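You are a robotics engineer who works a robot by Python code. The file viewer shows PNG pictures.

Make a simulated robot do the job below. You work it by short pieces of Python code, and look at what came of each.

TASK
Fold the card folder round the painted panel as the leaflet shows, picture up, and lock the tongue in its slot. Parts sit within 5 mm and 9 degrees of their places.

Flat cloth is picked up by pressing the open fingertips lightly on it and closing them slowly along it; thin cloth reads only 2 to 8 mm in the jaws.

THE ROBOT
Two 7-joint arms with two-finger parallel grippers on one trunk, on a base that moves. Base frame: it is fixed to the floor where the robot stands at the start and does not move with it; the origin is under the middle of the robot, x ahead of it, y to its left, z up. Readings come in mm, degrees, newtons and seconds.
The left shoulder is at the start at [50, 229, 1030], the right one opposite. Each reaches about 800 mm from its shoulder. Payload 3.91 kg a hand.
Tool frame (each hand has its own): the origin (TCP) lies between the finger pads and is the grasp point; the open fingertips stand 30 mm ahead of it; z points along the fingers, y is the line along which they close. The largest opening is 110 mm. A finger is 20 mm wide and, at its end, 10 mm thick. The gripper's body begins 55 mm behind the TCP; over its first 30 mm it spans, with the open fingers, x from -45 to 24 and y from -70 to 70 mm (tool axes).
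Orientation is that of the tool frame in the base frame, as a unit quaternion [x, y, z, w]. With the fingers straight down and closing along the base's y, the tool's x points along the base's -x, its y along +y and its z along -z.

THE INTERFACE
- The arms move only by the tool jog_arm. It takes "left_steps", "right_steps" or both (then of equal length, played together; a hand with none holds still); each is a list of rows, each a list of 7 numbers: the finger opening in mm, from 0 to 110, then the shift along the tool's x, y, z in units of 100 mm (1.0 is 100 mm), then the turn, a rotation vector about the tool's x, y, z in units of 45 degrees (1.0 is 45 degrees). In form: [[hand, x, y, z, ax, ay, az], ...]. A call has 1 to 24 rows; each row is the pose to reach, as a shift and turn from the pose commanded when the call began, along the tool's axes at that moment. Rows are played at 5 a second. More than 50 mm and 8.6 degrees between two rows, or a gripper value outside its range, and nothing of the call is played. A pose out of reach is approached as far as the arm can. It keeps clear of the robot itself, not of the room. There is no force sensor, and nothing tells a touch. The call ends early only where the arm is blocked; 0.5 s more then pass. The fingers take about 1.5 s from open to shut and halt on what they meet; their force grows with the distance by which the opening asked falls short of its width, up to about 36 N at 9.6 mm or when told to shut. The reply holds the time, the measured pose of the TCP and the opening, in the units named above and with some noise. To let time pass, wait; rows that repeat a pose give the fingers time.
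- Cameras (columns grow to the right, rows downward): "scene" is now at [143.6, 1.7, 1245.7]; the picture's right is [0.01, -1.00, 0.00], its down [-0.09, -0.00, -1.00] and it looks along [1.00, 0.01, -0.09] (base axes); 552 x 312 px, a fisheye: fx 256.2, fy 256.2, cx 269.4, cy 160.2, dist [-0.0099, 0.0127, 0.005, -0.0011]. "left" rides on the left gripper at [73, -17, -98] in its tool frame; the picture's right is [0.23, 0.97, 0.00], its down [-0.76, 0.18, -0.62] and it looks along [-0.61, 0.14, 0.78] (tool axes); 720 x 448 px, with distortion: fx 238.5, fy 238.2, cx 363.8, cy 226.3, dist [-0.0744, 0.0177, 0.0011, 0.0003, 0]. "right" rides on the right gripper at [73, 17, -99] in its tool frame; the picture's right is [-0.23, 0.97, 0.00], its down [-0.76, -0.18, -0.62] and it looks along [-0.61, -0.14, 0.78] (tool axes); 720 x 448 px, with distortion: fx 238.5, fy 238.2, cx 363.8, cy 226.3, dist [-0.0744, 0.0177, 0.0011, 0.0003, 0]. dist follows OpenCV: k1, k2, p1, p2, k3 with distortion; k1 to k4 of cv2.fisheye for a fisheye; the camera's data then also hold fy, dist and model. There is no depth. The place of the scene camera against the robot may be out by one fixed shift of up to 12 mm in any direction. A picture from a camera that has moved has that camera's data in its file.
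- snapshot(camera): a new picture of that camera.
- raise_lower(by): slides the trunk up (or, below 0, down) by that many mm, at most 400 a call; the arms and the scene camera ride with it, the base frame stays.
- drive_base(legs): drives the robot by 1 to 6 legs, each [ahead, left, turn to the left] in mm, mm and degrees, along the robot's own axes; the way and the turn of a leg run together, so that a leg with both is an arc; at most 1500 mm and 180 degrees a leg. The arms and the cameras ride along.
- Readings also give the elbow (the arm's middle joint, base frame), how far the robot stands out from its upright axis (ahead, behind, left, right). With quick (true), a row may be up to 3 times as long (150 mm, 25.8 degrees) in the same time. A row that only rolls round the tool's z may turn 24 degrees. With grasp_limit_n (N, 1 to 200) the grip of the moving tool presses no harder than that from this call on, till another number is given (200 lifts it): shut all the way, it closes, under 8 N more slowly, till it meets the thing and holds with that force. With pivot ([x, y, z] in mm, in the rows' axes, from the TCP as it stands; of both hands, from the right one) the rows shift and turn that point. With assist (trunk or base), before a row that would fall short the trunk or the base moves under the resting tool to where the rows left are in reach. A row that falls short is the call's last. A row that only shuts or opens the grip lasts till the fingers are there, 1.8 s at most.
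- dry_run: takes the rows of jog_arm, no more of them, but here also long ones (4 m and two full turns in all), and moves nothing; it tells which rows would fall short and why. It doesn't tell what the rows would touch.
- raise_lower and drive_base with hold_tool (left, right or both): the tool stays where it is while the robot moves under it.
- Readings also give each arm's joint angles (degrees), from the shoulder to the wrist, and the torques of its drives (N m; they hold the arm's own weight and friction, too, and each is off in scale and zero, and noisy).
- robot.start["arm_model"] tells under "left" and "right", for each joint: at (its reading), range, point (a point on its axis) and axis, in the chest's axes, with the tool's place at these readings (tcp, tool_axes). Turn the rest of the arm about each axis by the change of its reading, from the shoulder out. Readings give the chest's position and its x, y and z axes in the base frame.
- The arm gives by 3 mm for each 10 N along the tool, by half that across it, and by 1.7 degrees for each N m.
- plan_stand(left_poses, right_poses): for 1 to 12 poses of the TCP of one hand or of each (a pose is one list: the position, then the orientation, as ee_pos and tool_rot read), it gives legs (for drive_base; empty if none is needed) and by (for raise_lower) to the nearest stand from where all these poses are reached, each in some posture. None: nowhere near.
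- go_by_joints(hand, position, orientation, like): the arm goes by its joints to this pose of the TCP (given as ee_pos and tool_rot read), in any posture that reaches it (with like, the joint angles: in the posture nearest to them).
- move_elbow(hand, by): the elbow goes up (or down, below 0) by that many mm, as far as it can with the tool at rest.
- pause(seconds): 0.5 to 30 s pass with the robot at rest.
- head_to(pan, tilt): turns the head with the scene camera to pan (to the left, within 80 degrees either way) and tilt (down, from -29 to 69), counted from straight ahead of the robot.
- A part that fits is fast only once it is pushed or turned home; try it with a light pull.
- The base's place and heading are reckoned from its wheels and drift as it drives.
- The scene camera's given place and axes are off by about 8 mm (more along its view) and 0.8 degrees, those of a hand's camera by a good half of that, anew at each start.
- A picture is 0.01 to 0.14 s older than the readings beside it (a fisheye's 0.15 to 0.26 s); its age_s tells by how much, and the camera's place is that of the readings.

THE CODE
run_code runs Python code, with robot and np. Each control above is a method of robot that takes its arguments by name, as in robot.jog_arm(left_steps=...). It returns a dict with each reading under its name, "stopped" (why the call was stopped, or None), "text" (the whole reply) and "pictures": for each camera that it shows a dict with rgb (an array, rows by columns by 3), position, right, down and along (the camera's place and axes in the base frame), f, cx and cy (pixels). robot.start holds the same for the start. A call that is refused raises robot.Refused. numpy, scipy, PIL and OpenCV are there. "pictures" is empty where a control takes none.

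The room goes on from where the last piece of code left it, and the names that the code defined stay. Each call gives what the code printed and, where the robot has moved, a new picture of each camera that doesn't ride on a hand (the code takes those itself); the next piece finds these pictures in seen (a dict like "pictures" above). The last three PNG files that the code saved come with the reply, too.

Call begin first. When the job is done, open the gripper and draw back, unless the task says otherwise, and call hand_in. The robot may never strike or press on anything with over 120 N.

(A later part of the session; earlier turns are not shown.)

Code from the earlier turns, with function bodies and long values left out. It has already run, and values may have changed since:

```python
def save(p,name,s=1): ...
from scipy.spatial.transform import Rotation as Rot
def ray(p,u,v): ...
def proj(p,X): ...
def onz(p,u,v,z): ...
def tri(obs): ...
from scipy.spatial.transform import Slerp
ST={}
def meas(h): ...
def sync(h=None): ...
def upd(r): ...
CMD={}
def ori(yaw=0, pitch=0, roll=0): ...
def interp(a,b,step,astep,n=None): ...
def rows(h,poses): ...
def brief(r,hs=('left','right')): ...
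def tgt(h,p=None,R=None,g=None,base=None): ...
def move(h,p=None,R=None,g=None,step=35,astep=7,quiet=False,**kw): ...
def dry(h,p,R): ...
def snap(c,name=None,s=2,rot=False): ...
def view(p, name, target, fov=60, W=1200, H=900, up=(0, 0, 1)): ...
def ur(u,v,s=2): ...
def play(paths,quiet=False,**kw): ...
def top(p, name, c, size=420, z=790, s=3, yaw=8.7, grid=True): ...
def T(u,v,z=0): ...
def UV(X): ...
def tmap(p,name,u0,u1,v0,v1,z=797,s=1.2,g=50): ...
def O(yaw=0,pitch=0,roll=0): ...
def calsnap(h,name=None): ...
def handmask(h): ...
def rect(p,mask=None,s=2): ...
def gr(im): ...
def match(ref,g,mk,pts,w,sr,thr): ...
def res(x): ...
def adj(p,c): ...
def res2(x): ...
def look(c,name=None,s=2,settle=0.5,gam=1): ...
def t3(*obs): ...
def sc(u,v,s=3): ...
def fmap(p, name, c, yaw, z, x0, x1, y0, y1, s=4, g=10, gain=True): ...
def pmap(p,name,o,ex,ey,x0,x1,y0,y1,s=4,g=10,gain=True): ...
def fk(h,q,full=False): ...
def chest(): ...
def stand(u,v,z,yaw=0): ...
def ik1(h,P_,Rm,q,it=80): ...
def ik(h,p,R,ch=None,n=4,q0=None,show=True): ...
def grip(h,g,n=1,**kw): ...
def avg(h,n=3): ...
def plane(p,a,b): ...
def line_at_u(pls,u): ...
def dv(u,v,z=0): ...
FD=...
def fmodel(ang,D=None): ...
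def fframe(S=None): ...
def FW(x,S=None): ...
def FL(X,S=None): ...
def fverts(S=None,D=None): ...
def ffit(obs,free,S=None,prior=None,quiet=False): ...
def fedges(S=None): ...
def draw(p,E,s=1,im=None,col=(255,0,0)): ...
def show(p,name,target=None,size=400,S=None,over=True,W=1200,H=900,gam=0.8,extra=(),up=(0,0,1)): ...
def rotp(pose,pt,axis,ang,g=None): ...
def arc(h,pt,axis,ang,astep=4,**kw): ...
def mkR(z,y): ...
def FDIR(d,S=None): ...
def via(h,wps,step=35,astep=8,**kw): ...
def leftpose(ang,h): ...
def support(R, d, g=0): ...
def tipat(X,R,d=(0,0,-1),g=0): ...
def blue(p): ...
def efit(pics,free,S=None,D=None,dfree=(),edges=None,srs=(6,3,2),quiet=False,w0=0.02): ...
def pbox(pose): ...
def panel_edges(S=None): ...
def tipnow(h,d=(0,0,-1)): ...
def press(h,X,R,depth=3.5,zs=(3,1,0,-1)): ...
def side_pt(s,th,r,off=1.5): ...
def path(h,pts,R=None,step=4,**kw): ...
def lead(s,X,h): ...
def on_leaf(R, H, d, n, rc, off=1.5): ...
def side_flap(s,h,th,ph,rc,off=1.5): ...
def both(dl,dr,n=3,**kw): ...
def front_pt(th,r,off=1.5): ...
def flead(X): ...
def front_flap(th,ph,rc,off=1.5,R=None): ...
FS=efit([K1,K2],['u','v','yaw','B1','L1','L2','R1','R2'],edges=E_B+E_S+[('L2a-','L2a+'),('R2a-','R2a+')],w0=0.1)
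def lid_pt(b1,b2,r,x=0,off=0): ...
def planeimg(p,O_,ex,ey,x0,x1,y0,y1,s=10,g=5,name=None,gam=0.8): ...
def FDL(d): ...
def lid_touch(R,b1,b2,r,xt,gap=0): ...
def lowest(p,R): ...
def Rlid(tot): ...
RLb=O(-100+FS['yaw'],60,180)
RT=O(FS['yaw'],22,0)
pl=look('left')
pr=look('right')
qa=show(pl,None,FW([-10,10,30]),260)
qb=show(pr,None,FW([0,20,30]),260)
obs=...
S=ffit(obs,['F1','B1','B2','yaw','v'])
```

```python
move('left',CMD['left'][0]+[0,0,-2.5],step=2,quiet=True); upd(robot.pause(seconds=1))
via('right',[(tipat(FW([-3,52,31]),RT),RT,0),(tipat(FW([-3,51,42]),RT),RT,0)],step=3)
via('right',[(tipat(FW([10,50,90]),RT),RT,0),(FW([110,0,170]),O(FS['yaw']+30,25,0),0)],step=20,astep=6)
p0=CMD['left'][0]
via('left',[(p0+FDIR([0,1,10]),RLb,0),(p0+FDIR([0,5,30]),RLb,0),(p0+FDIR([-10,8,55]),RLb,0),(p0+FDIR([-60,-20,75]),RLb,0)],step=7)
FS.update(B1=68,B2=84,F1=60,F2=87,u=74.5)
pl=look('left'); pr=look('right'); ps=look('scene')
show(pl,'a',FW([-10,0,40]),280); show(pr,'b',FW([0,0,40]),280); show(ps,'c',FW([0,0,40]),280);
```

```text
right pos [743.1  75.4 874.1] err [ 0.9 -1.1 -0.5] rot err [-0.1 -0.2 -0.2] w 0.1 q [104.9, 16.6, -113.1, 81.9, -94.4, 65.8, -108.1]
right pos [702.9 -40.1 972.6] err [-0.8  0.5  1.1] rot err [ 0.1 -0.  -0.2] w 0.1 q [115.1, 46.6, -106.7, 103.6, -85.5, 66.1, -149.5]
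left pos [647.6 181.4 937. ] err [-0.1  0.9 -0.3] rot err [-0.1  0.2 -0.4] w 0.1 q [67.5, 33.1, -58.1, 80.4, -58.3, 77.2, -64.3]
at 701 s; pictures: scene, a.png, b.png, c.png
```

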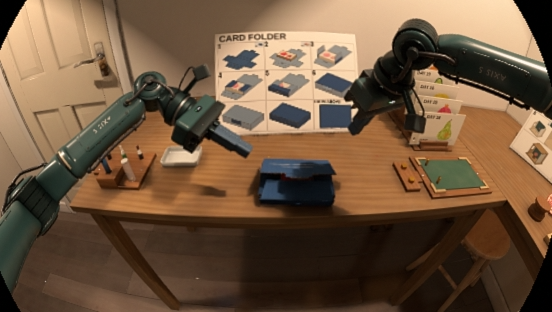

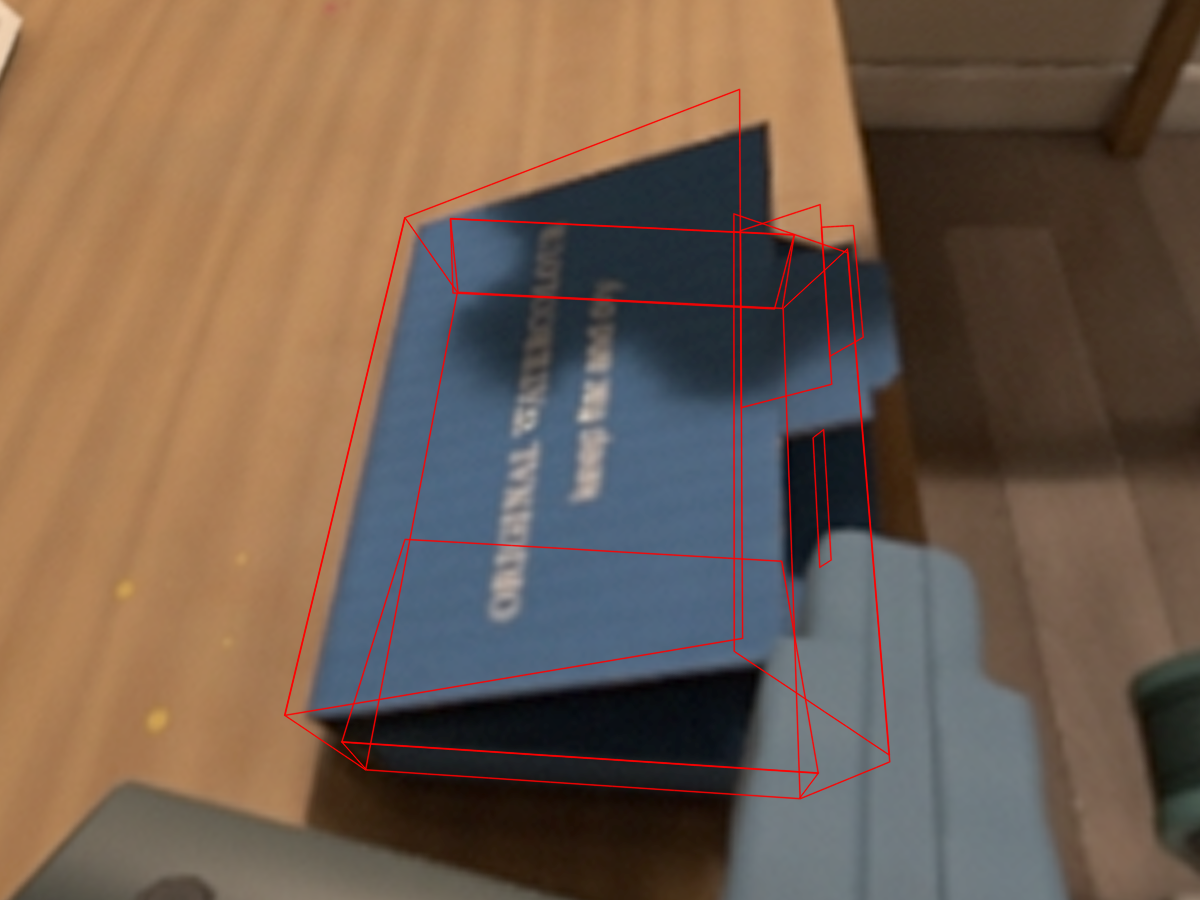

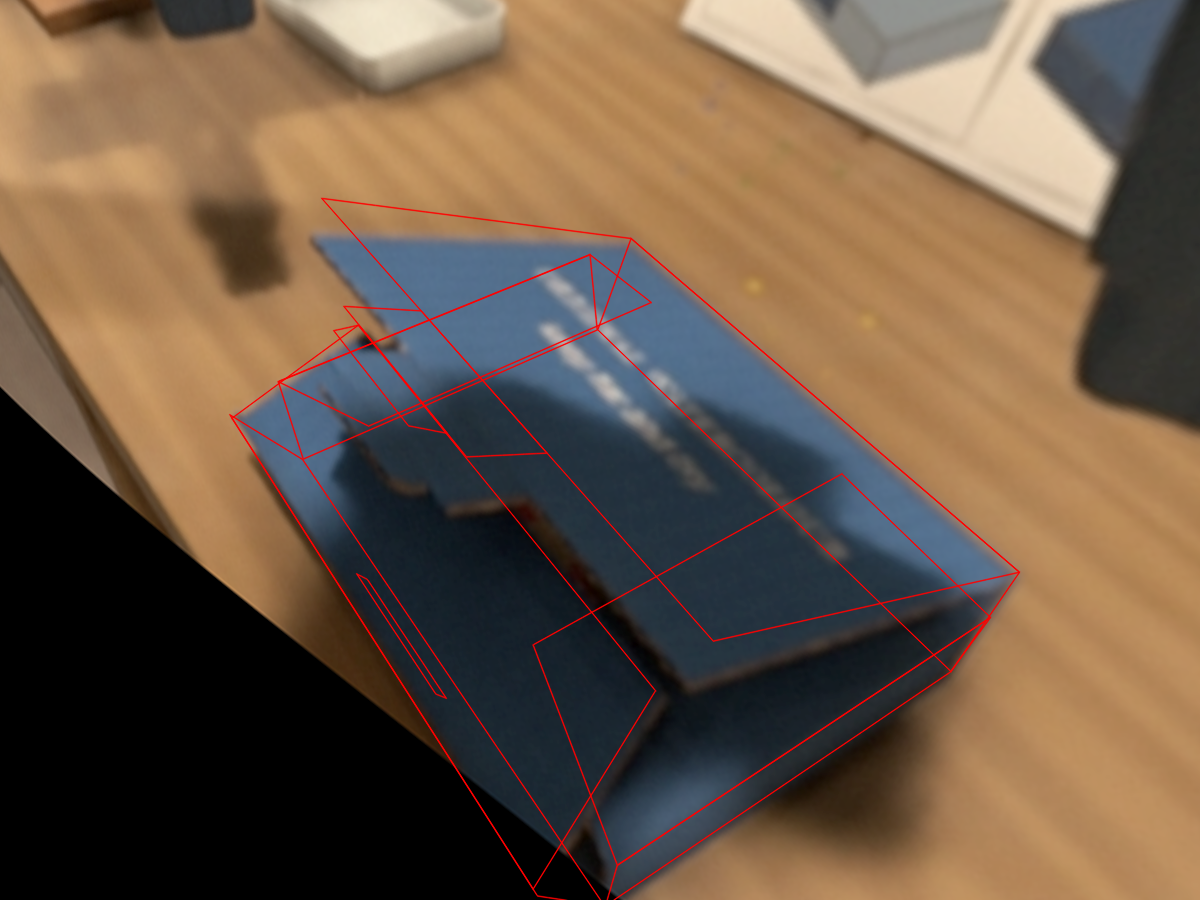

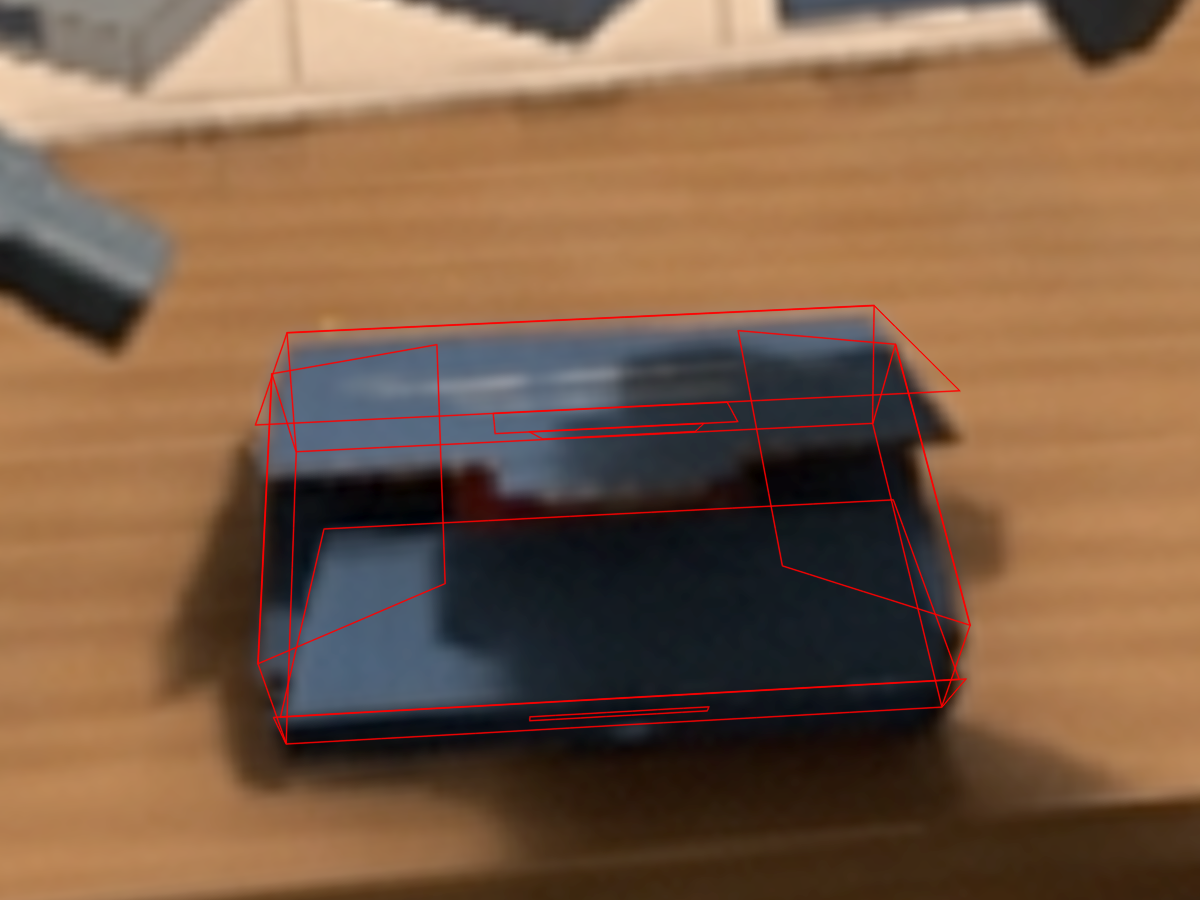

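```python
qa=show(pl,None,FW([-10,0,40]),280); qb=show(pr,None,FW([0,0,40]),280)
obs=[(qb,'B2a+',(1015,582)),(qb,'B2a-',(630,241)),(qb,'B2b+',(687,692)),(qb,'B2b-',(311,237)),(qb,'B3a+',(527,503)),(qb,'B3b+',(447,515)),(qb,'F1b-',(235,418)),(qb,'F2b+',(668,700)),(qb,'B1a+',(950,672)),
     (qa,'B2a+',(419,228)),(qa,'B2a-',(308,714)),(qa,'B2b+',(768,123)),(qa,'B3a-',(780,435)),(qa,'B3b-',(874,417)),(qa,'B3a+',(772,236))]
FS.update(ffit(obs,['u','v','yaw','F1','F2','B1','B2'])); 
show(pl,'a',FW([-10,0,40]),280); show(pr,'b',FW([0,0,40]),280);
```

```text
{'u': 73.2, 'v': -569.7, 'yaw': -3.0, 'F1': 61.8, 'F2': 92.2, 'B1': 71.8, 'B2': 85.5} res [ 4.7  8.4  6.8 12.1  8.3 12.   7.4  0.4  3.  14.7  6.6 11.   9.2 10.9
 17.8]
at 701 s; pictures: a.png, b.png
```

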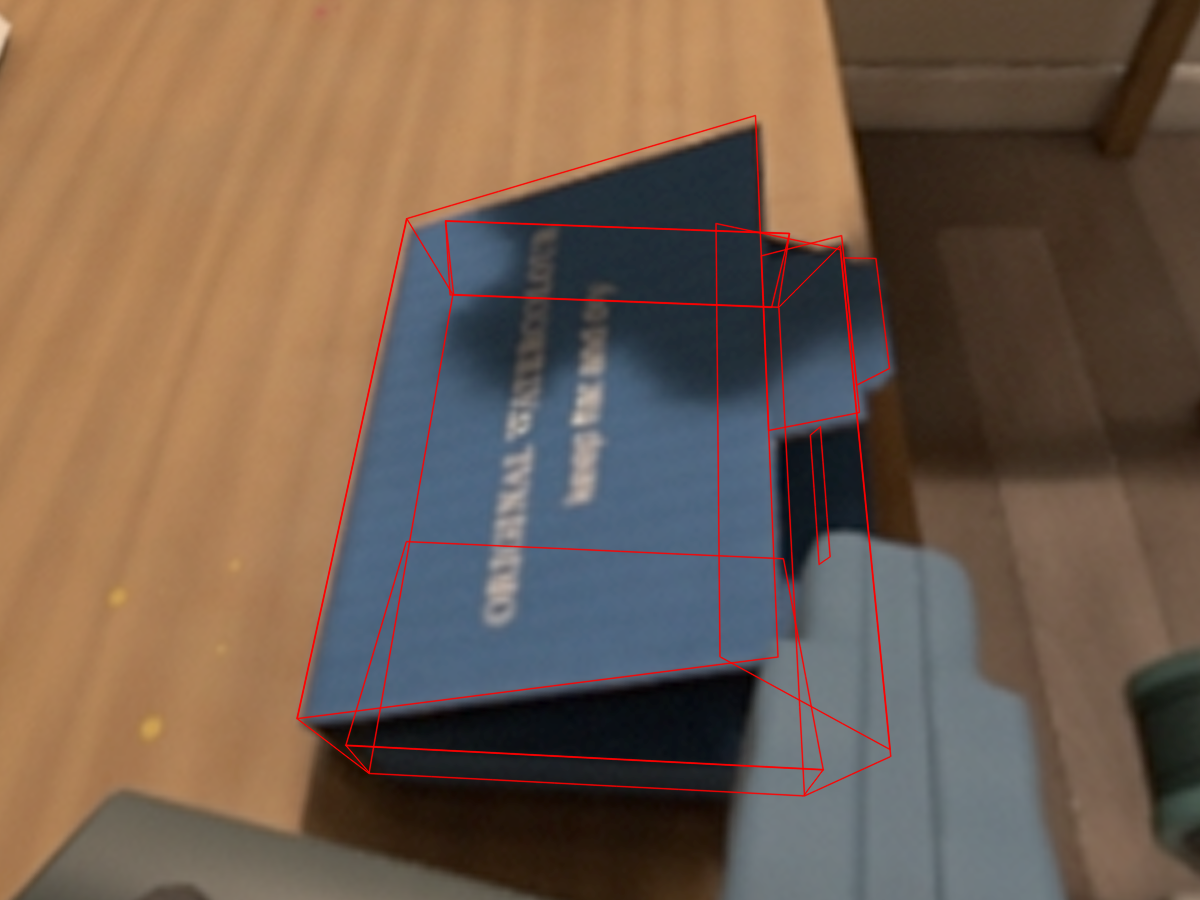

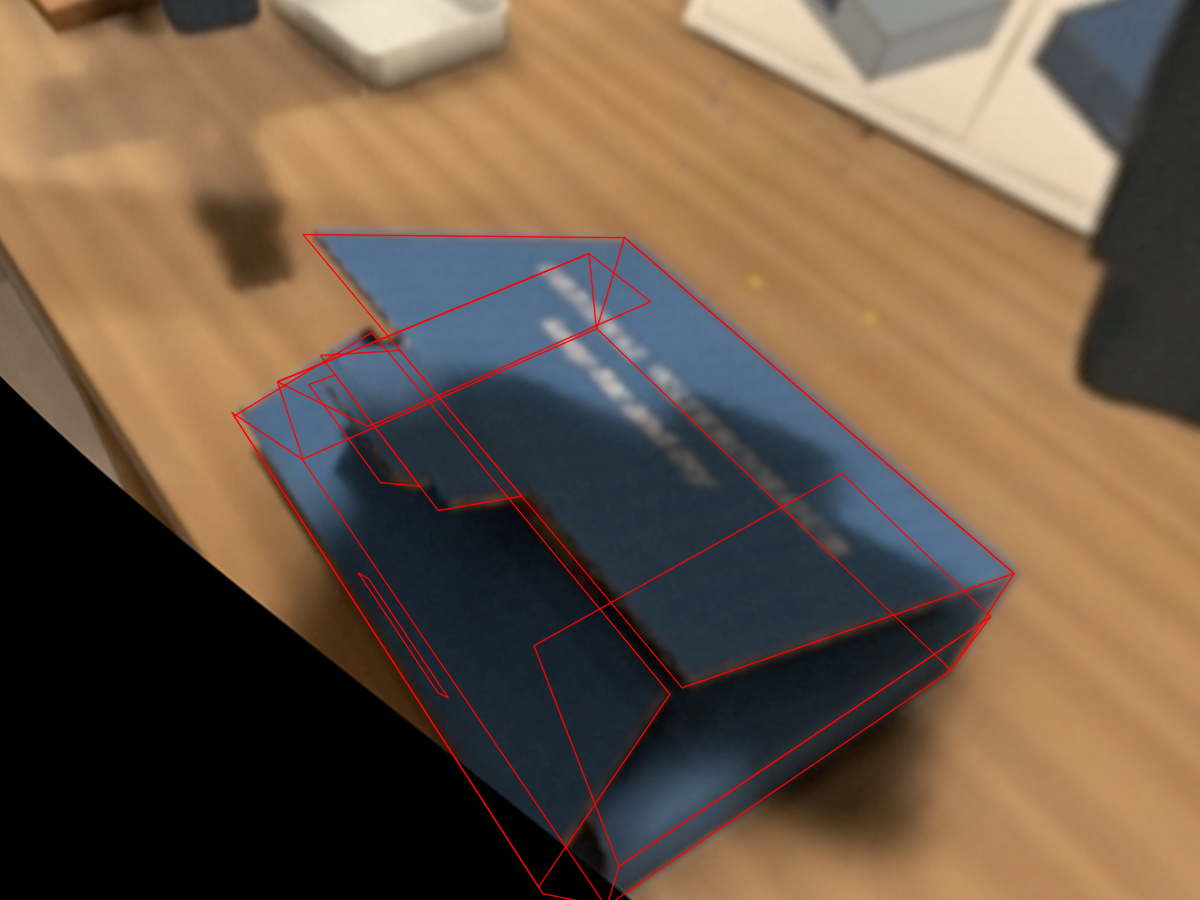

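```python
def lidframe(b1,b2):
    t=np.radians(b1+b2); d=np.array([0,np.cos(t),np.sin(t)]); n=np.array([0,-np.sin(t),np.cos(t)])
    return lid_pt(b1,b2,FD['lid']),d,n
def Rzx(z,x):
    z=FDIR(z);x=FDIR(x); return mkR(z,np.cross(z,x))
B3,d,n=lidframe(69,82); print(B3,d,n)
RLp=Rzx([1,0,0],d); print(np.round(np.array([FDIR(e) for e in np.eye(3)])@RLp.as_matrix(),2).T)
def leafdir(d,n,ph):
    a=np.radians(ph); return d*np.cos(a)+n*np.sin(a), -d*np.sin(a)+n*np.cos(a)
for st in (None,stand(-455,-540,980),stand(-500,-540,950)):
    print('stand',None if st is None else UV(st[0]))
    ik('left',FW(B3+d*1+[-32,0,0]),RLp,ch=st,n=3)
    for ph in (0,125):
        dd,nn=leafdir(d,n,ph); print(' ph',ph); ik('right',FW(B3+d*18.5+dd*4-nn*11.5+[32,0,0]),Rzx([-1,0,0],-dd),ch=st,n=3)
print(ST['r']['left_joint angles'],ST['r']['right_joint angles'])
```

```text
[  0.  -28.6  79.9] [ 0.  -0.9  0.5] [ 0.  -0.5 -0.9]
[[ 0.  -0.9  0.5]
 [ 0.  -0.5 -0.9]
 [ 1.   0.   0. ]]
stand None
   margin 36 [  38   16  -36   79  -63   62 -136] elbow [-203. -202.  830.]
   margin 10 [  91   24 -126   79   42   52  162] elbow [-113. -163. 1050.]
 ph 0
   margin 52 [ 49  48 -59  92 -25  51  27] elbow [-233. -953.  919.]
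   margin 52 [ 73  52 -94  92   4  48   6] elbow [-208. -965.  993.]
 ph 125
   margin 51 [  63   53  -83   93   -4   47 -116] elbow [-223. -967.  965.]
   margin 18 [  94   47 -128   93 -146  -53   37] elbow [-180. -948. 1059.]
stand [-455. -540.  980.]
   margin 46 [  45   23  -36   86  -59   62 -126] elbow [-190. -202.  785.]
   margin 4 [ 105   29 -132   86   45   54  168] elbow [-133. -172. 1037.]
 ph 0
   margin 46 [ 57  46 -58  98 -31  44  42] elbow [-210. -981.  864.]
   margin 46 [ 83  50 -95  98   6  40  14] elbow [-194. -995.  953.]
 ph 125
   margin 44 [  73   52  -85  100   -4   39 -106] elbow [ -205. -1000.   921.]
   margin 20 [ 104   46 -127  100 -142  -45   43] elbow [-181. -979. 1024.]
stand [-500. -540.  950.]
   margin 42 [  53   19  -35   74  -58   67 -127] elbow [-201. -223.  786.]
 ph 0
   margin 1 [  98   43 -111   87 -159  -47 -171] elbow [-212. -967.  977.]
   margin 57 [ 63  40 -58  87 -32  50  45] elbow [-225. -957.  848.]
   margin 52 [ 87  45 -95  87   5  45  20] elbow [-216. -973.  938.]
 ph 125
   margin 54 [  79   46  -85   90   -4   44 -101] elbow [-226. -979.  906.]
   margin 54 [ 49  34 -39  90 -50  56 -71] elbow [-240. -933.  790.]
[67.6, 33.1, -58.2, 80.3, -58.3, 77.2, -64.4] [115.1, 46.5, -106.7, 103.5, -85.5, 66.1, -149.5]
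at 701 s; pictures: none, as the robot has not moved
```

```python
B3,d,n=lidframe(FS['B1'],FS['B2']); RLp=Rzx([1,0,0],d)
pre=FW(B3+d*1-n*18+[-130,0,0])
r=dry('left',pre+[0,0,25],RLp)
dd,nn=leafdir(d,n,90); RRp=Rzx([-1,0,0],-dd)
r=dry('right',FW([150,-45,120]),RRp)
```

```text
every row is in reach
every row is in reach
at 701 s; pictures: scene
```

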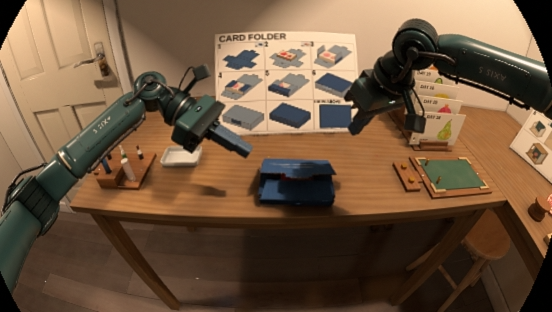

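```python
pre=FW(B3+d*50-n*18+[-60,0,0])
r=via('left',[(pre+FDIR([-20,0,25]),Slerp([0,1],Rot.concatenate([CMD['left'][1],RLp]))(0.5),44),(pre,RLp,44)],step=20,astep=6); print(UV(r['left_elbow']) if 'left_elbow' in r else [k for k in r])
y0=FS['yaw']
r=via('right',[(FW([120,-20,180]),O(y0+45,30,70),0),(FW([120,-30,170]),O(y0+70,55,140),0),(FW([115,-45,130]),RRp,0)],step=25,astep=8)
pl=look('left'); pr=look('right')
show(pl,'a',FW([-10,-20,55]),240); show(pr,'b',FW([0,-20,50]),240);
```

```text
left pos [614.  121.  908.6] err [0.3 0.7 1. ] rot err [ 0.2 -0.2  0. ] w 44.3 q [35.8, 26.9, -38.6, 94.6, -58.7, 56.5, -137.5]
[-227.6 -147.7  839.8]
right pos [660.5 -51.7 931.3] err [ 0.4 -0.7 -0.2] rot err [0.1 0.1 0. ] w 0.1 q [73.9, 61.7, -91.8, 90.3, 2.2, 58.8, -86.0]
at 710 s; pictures: scene, a.png, b.png
```

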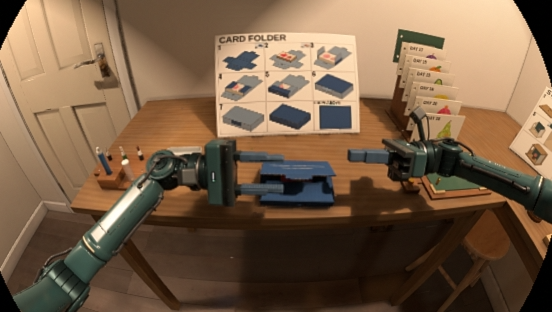

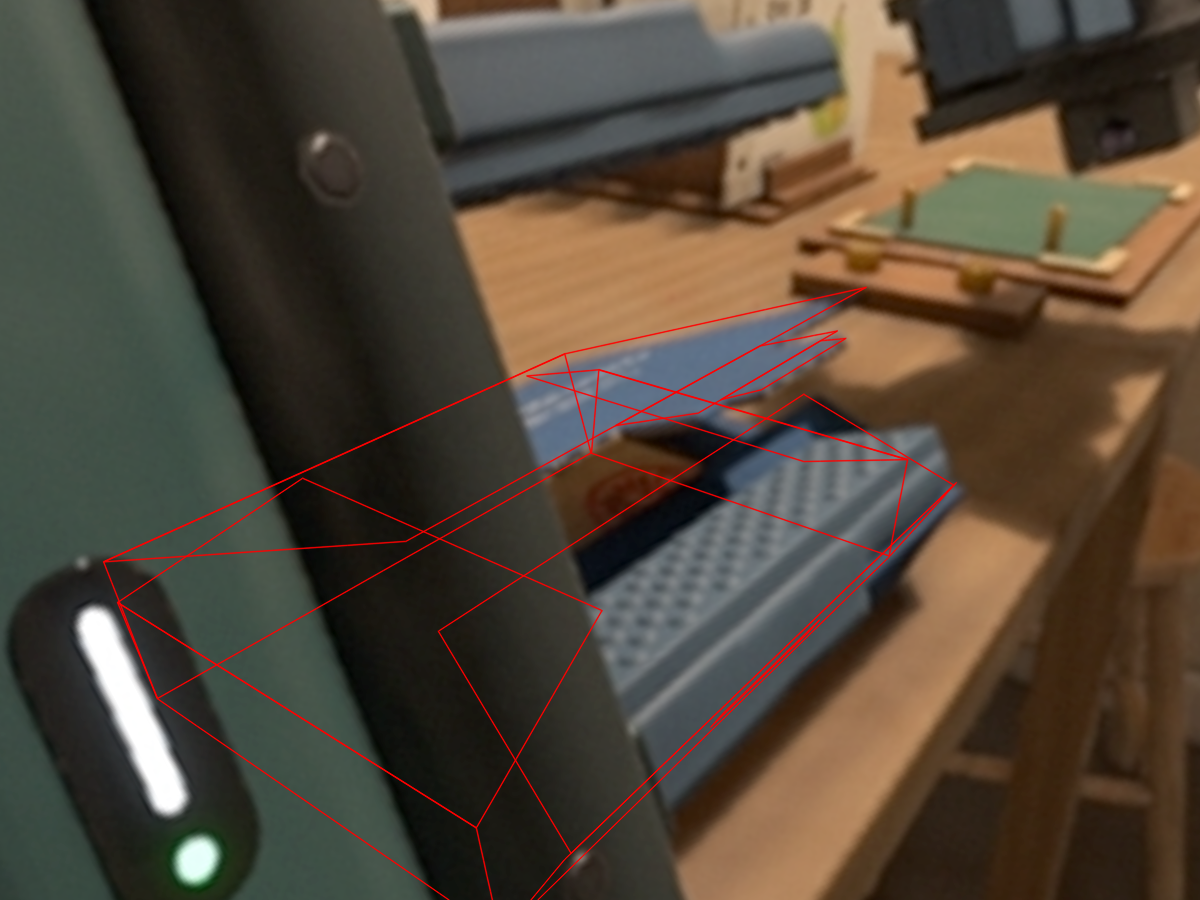

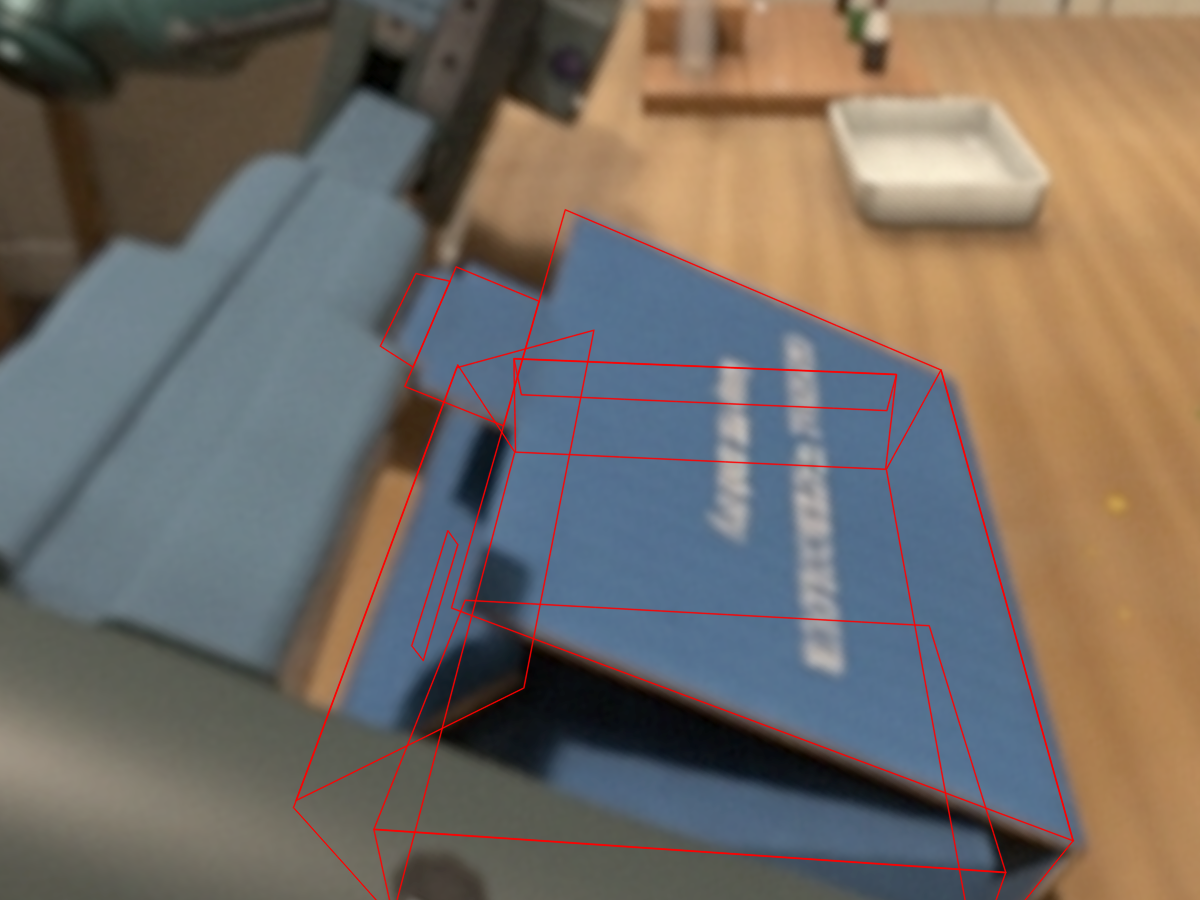

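```python
def lgrip(b1,b2,s,xt,g,under=0):
    B3,d,n=lidframe(b1,b2)
    return (FW(B3+d*s+[xt-30,0,0]+n*(1.5+under-max(g,1.5)/2)),Rzx([1,0,0],d),g)
via('left',[lgrip(72,85.5,25,-10,44,3),lgrip(72,85.5,0.5,-4,44,3)],step=10)
via('left',[lgrip(71,84.5,0.5,-4,40,0),lgrip(69,82,0.5,-4,24,0)],step=3,astep=2)
FS.update(B1=69,B2=82)
pl=look('left'); pr=look('right')
B3,d,n=lidframe(69,82)
show(pl,'a',FW(B3+d*10),110); show(pr,'b',FW(B3+d*10),130); print(ST['r']['left_elbow'],ST['r']['left_gripper_width'])
```

```text
left pos [660.7  99.9 888. ] err [-0.6  1.   0.2] rot err [-0.1  0.2  0.1] w 44.3 q [40.5, 18.5, -40.1, 79.2, -58.8, 60.1, -143.9]
left pos [666.6 100.6 891.2] err [0.3 1.2 0.4] rot err [-0.  0.  0.] w 25.7 q [41.9, 18.3, -40.8, 77.7, -57.8, 60.2, -138.0]
[372.9, 401.6, 850.0] 23.6
at 715 s; pictures: scene, a.png, b.png
```

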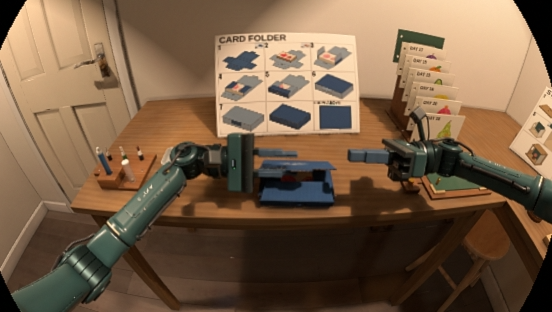

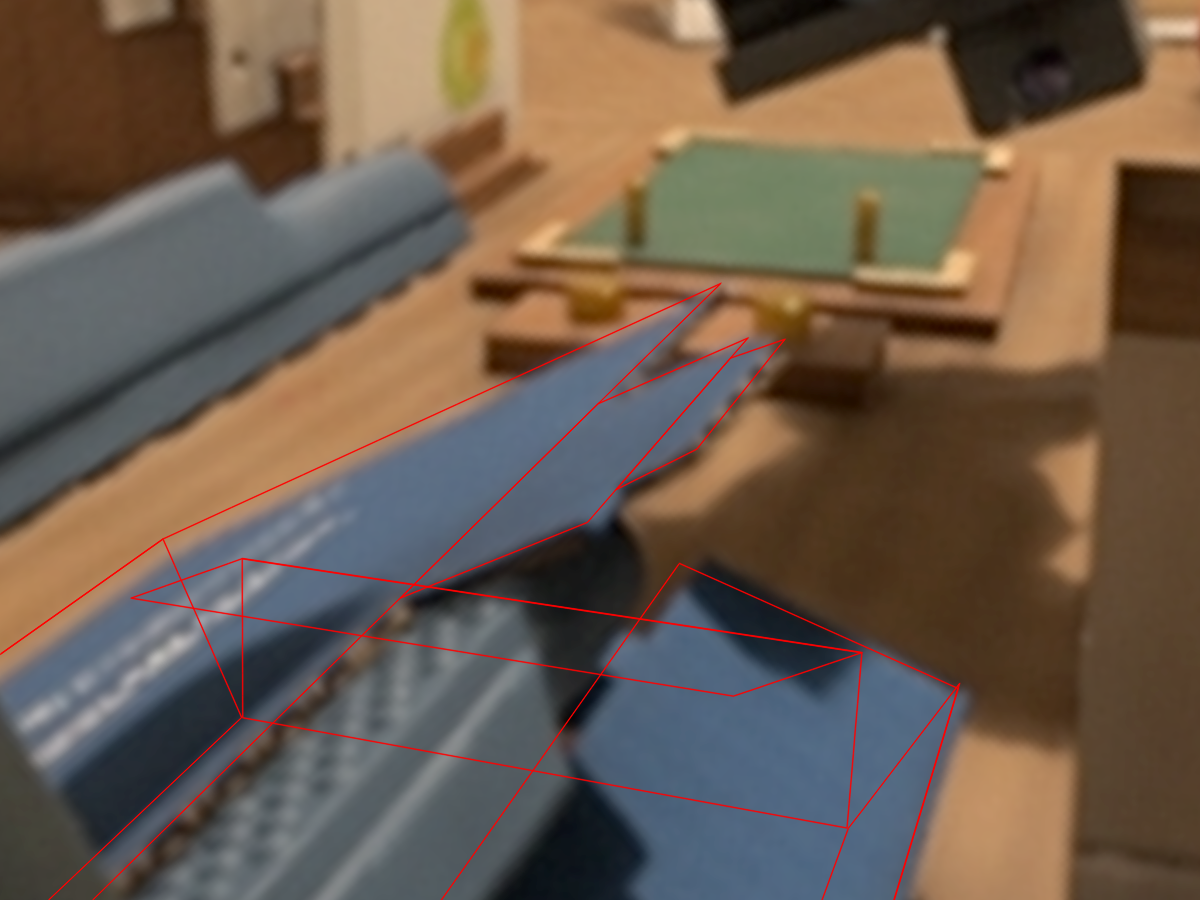

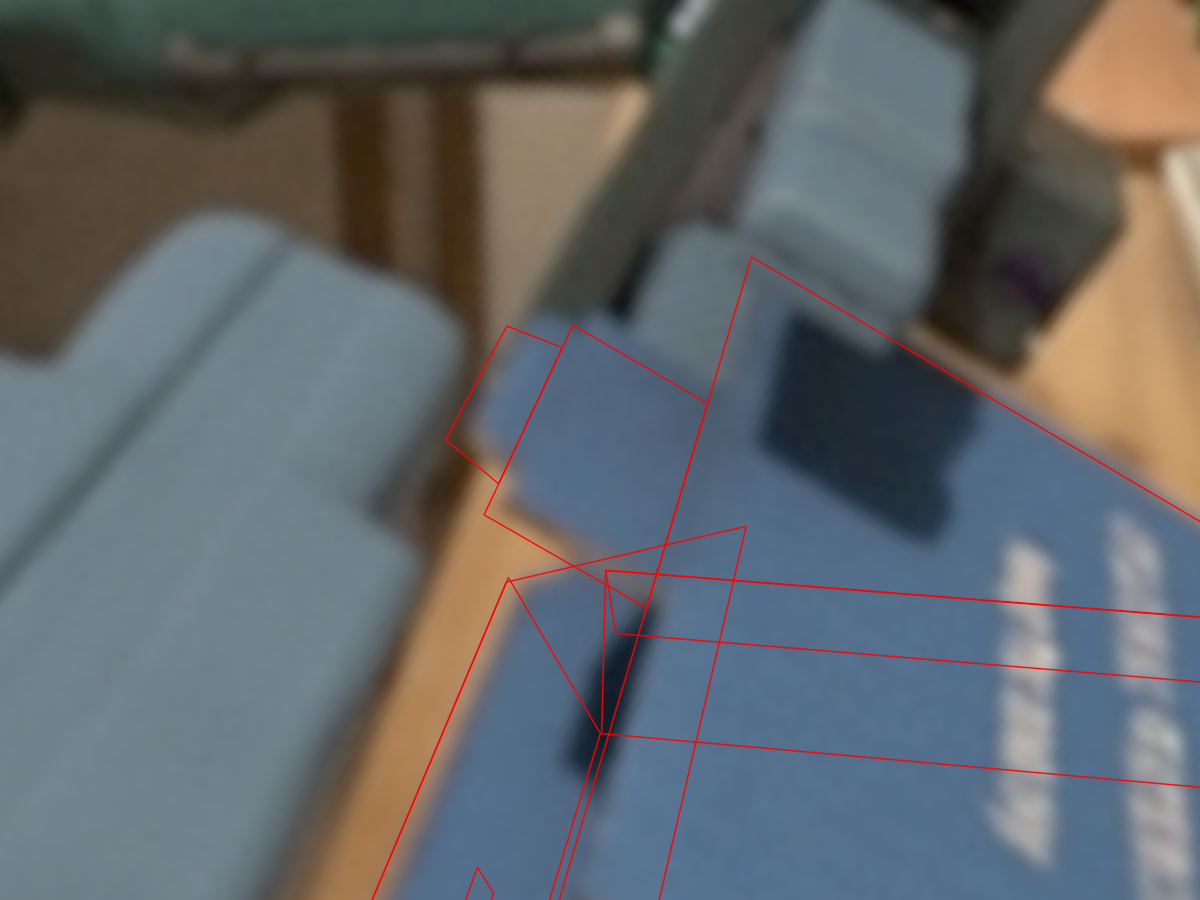

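```python
via('left',[lgrip(69,82,0.5,-4,12,0),lgrip(69,82,0.5,-4,6,0)],step=1.5,astep=2)
p,R,g=lgrip(69,82,0.5,-4,1.5,0)
move('left',p,R,0,step=0.8,grasp_limit_n=18); grip('left',0,4,grasp_limit_n=18)
pl=look('left'); pr=look('right')
show(pl,'a',FW(B3+d*10),110); show(pr,'b',FW(B3+d*10),130)
def TG():
    p,R=meas('left'); M=R.as_matrix(); return p,M[:,2],M[:,0],M[:,1]
o_,ex_,ed_,en_=TG(); print(FL(o_),FDL(ex_),FDL(ed_),FDL(en_))
planeimg(pr,o_-en_*0.75,ex_,ed_,-20,70,-20,35,s=12,name='c');
```

```text
left pos [662.4 101.3 882.1] err [ 0.4  2.3 -0.9] rot err [ 0.   0.1 -0.1] w 6.5 q [40.7, 18.5, -40.8, 78.1, -57.8, 60.1, -138.9]
left pos [662.  100.2 881.9] err [1.1 1.3 0.9] rot err [ 0.1  0.2 -0.2] w 1.9 q [40.4, 18.6, -40.9, 78.3, -57.9, 60.1, -139.0]
left width 1.9
[-35.2 -28.2  80.3] [ 1. -0. -0.] [-0.  -0.9  0.5] [-0.  -0.5 -0.9]
at 719 s; pictures: scene, a.png, b.png, c.png
```

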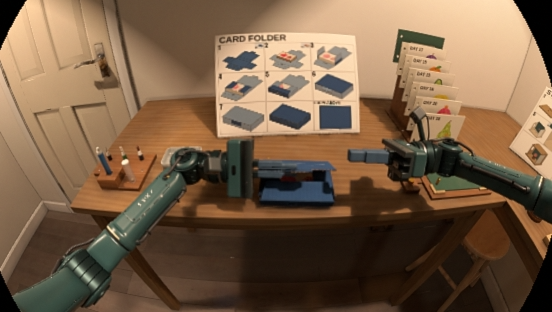

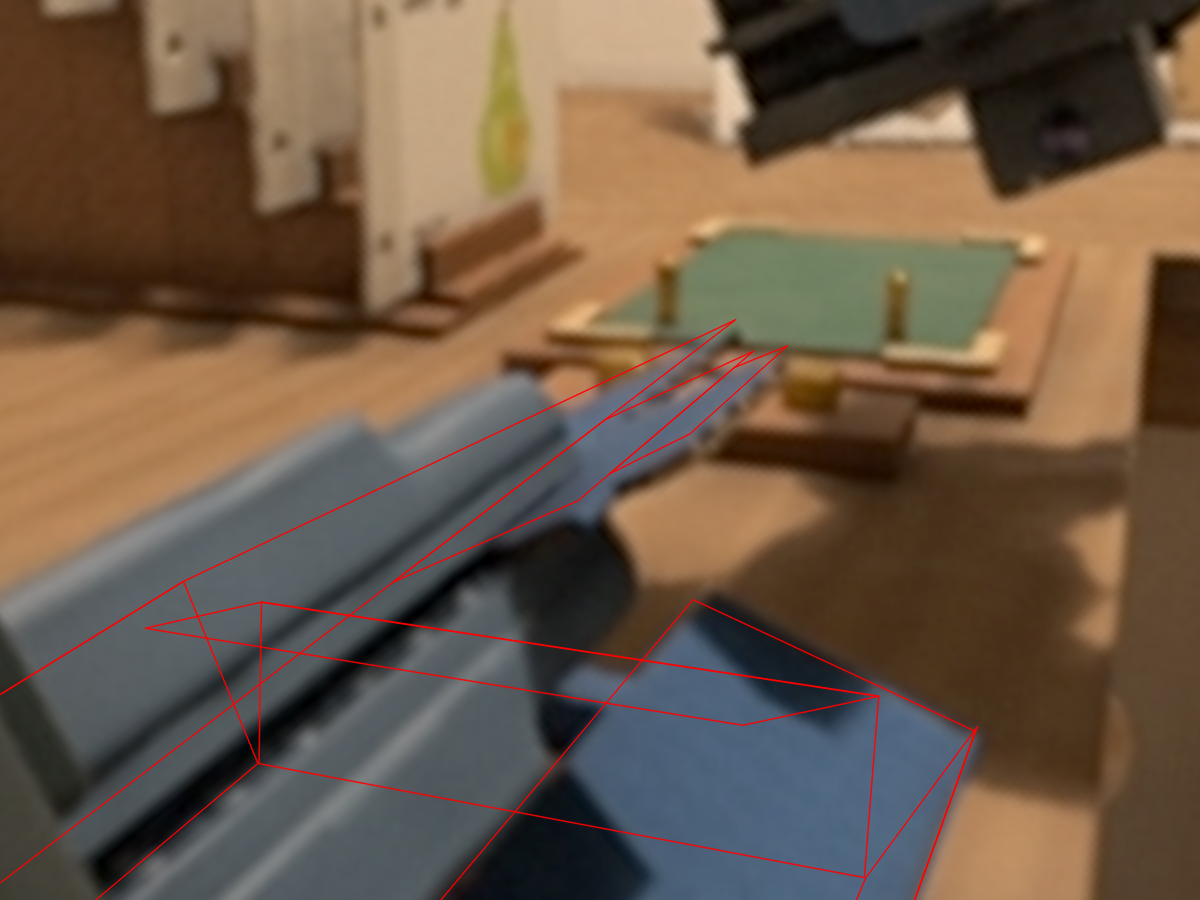

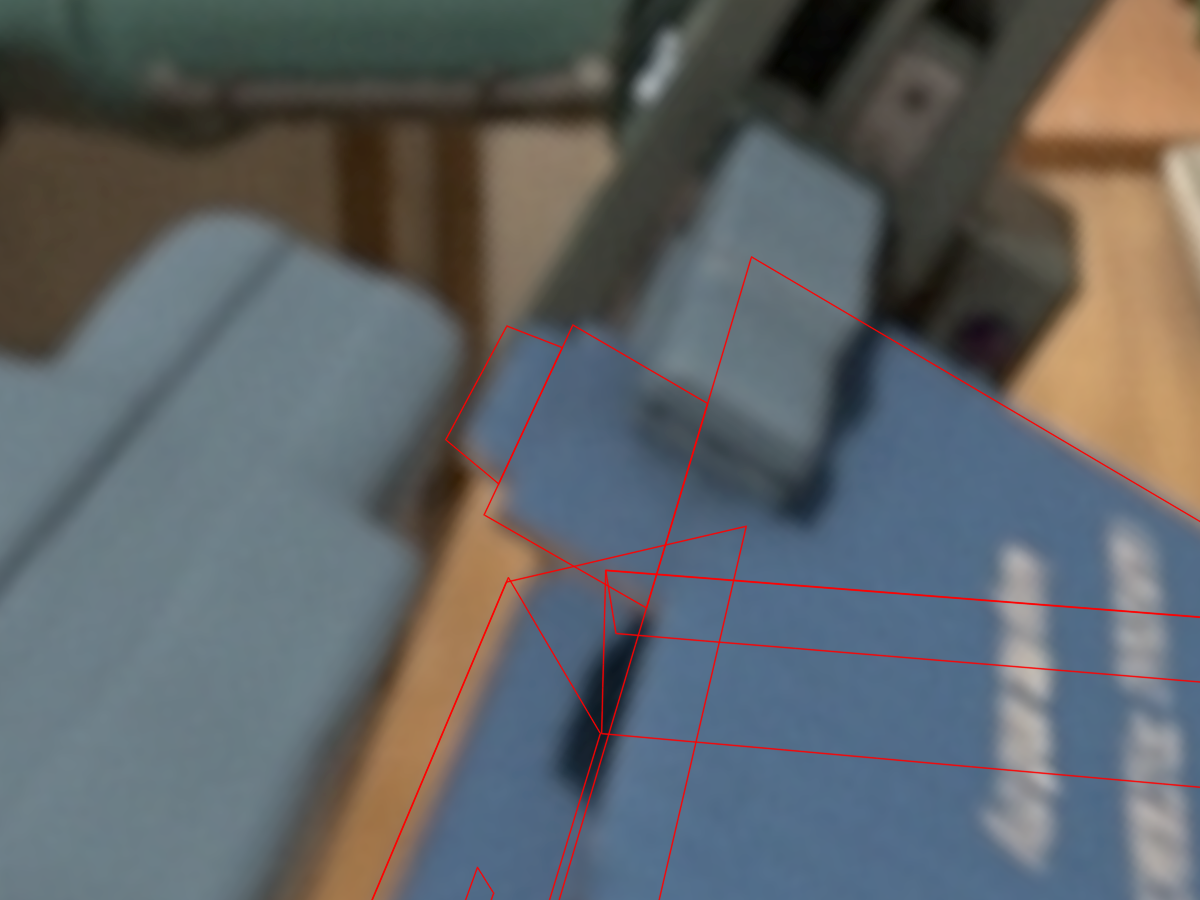

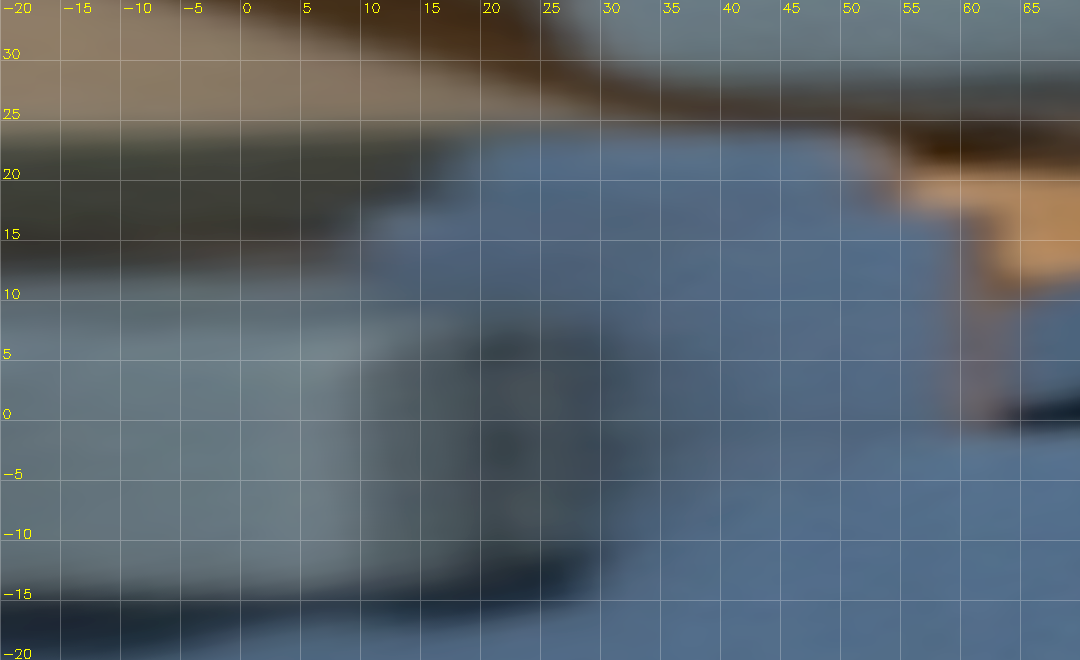

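```python
o_,ex_,ed_,en_=TG()
TFm=dict(O=o_+ex_*35+ed_*17.5,x=ex_.copy(),d=ed_.copy(),n=en_.copy())
def pusher(ph,gap=0,c=3,xt=1,F=None,s0=0,phr=None):
    F=F or TFm; dd,nn=leafdir(F['d'],F['n'],ph); R=mkR(-F['x'],np.cross(-F['x'],-dd))
    return (F['O']+F['d']*s0+F['x']*(30+xt)+dd*c-nn*(10.45+gap),R,0)
def tongue_edges(F=None,b4=0,b3=0,off=0):
    F=F or TFm; B3_=F['O']-F['d']*FD['nk']; d3,n3=leafdir(F['d'],F['n'],b3); H=B3_+d3*FD['nk']; d4,n4=leafdir(F['d'],F['n'],b3+b4); E=H+d4*FD['tp']; x=F['x']
    return [(B3_-x*75.3,B3_+x*75.3),(B3_-x*25,H-x*25),(B3_+x*25,H+x*25),(H-x*25,H+x*25),(H-x*18,E-x*15.5),(H+x*18,E+x*15.5),(E-x*15.5,E+x*15.5),(B3_+x*75.3,B3_+x*75.3-F['d']*60)]
via('right',[pusher(75,12,xt=45)],step=15,astep=7)
v1=look('right')
via('right',[pusher(40,20,xt=35),pusher(0,22,xt=25)],step=12,astep=7)
v2=look('right'); v3=look('left')
qa=show(v1,'a',TFm['O'],90,over=False,extra=tongue_edges()); qb=show(v2,'b',TFm['O'],90,over=False,extra=tongue_edges()); qc=show(v3,'c',TFm['O'],90,over=False,extra=tongue_edges())
```

```text
right pos [639.4 -12.7 902.5] err [ 0.2 -0.2 -1.2] rot err [ 0.1 -0.2  0. ] w 0.1 q [74.1, 59.0, -97.3, 95.0, 6.5, 51.6, -72.0]
right pos [668.8  11.1 919.8] err [ 0.3  0.7 -0.2] rot err [-0.3  0.3  0.2] w 0.1 q [87.7, 51.3, -112.8, 88.8, 18.8, 53.2, -1.7]
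at 725 s; pictures: scene, a.png, b.png, c.png
```

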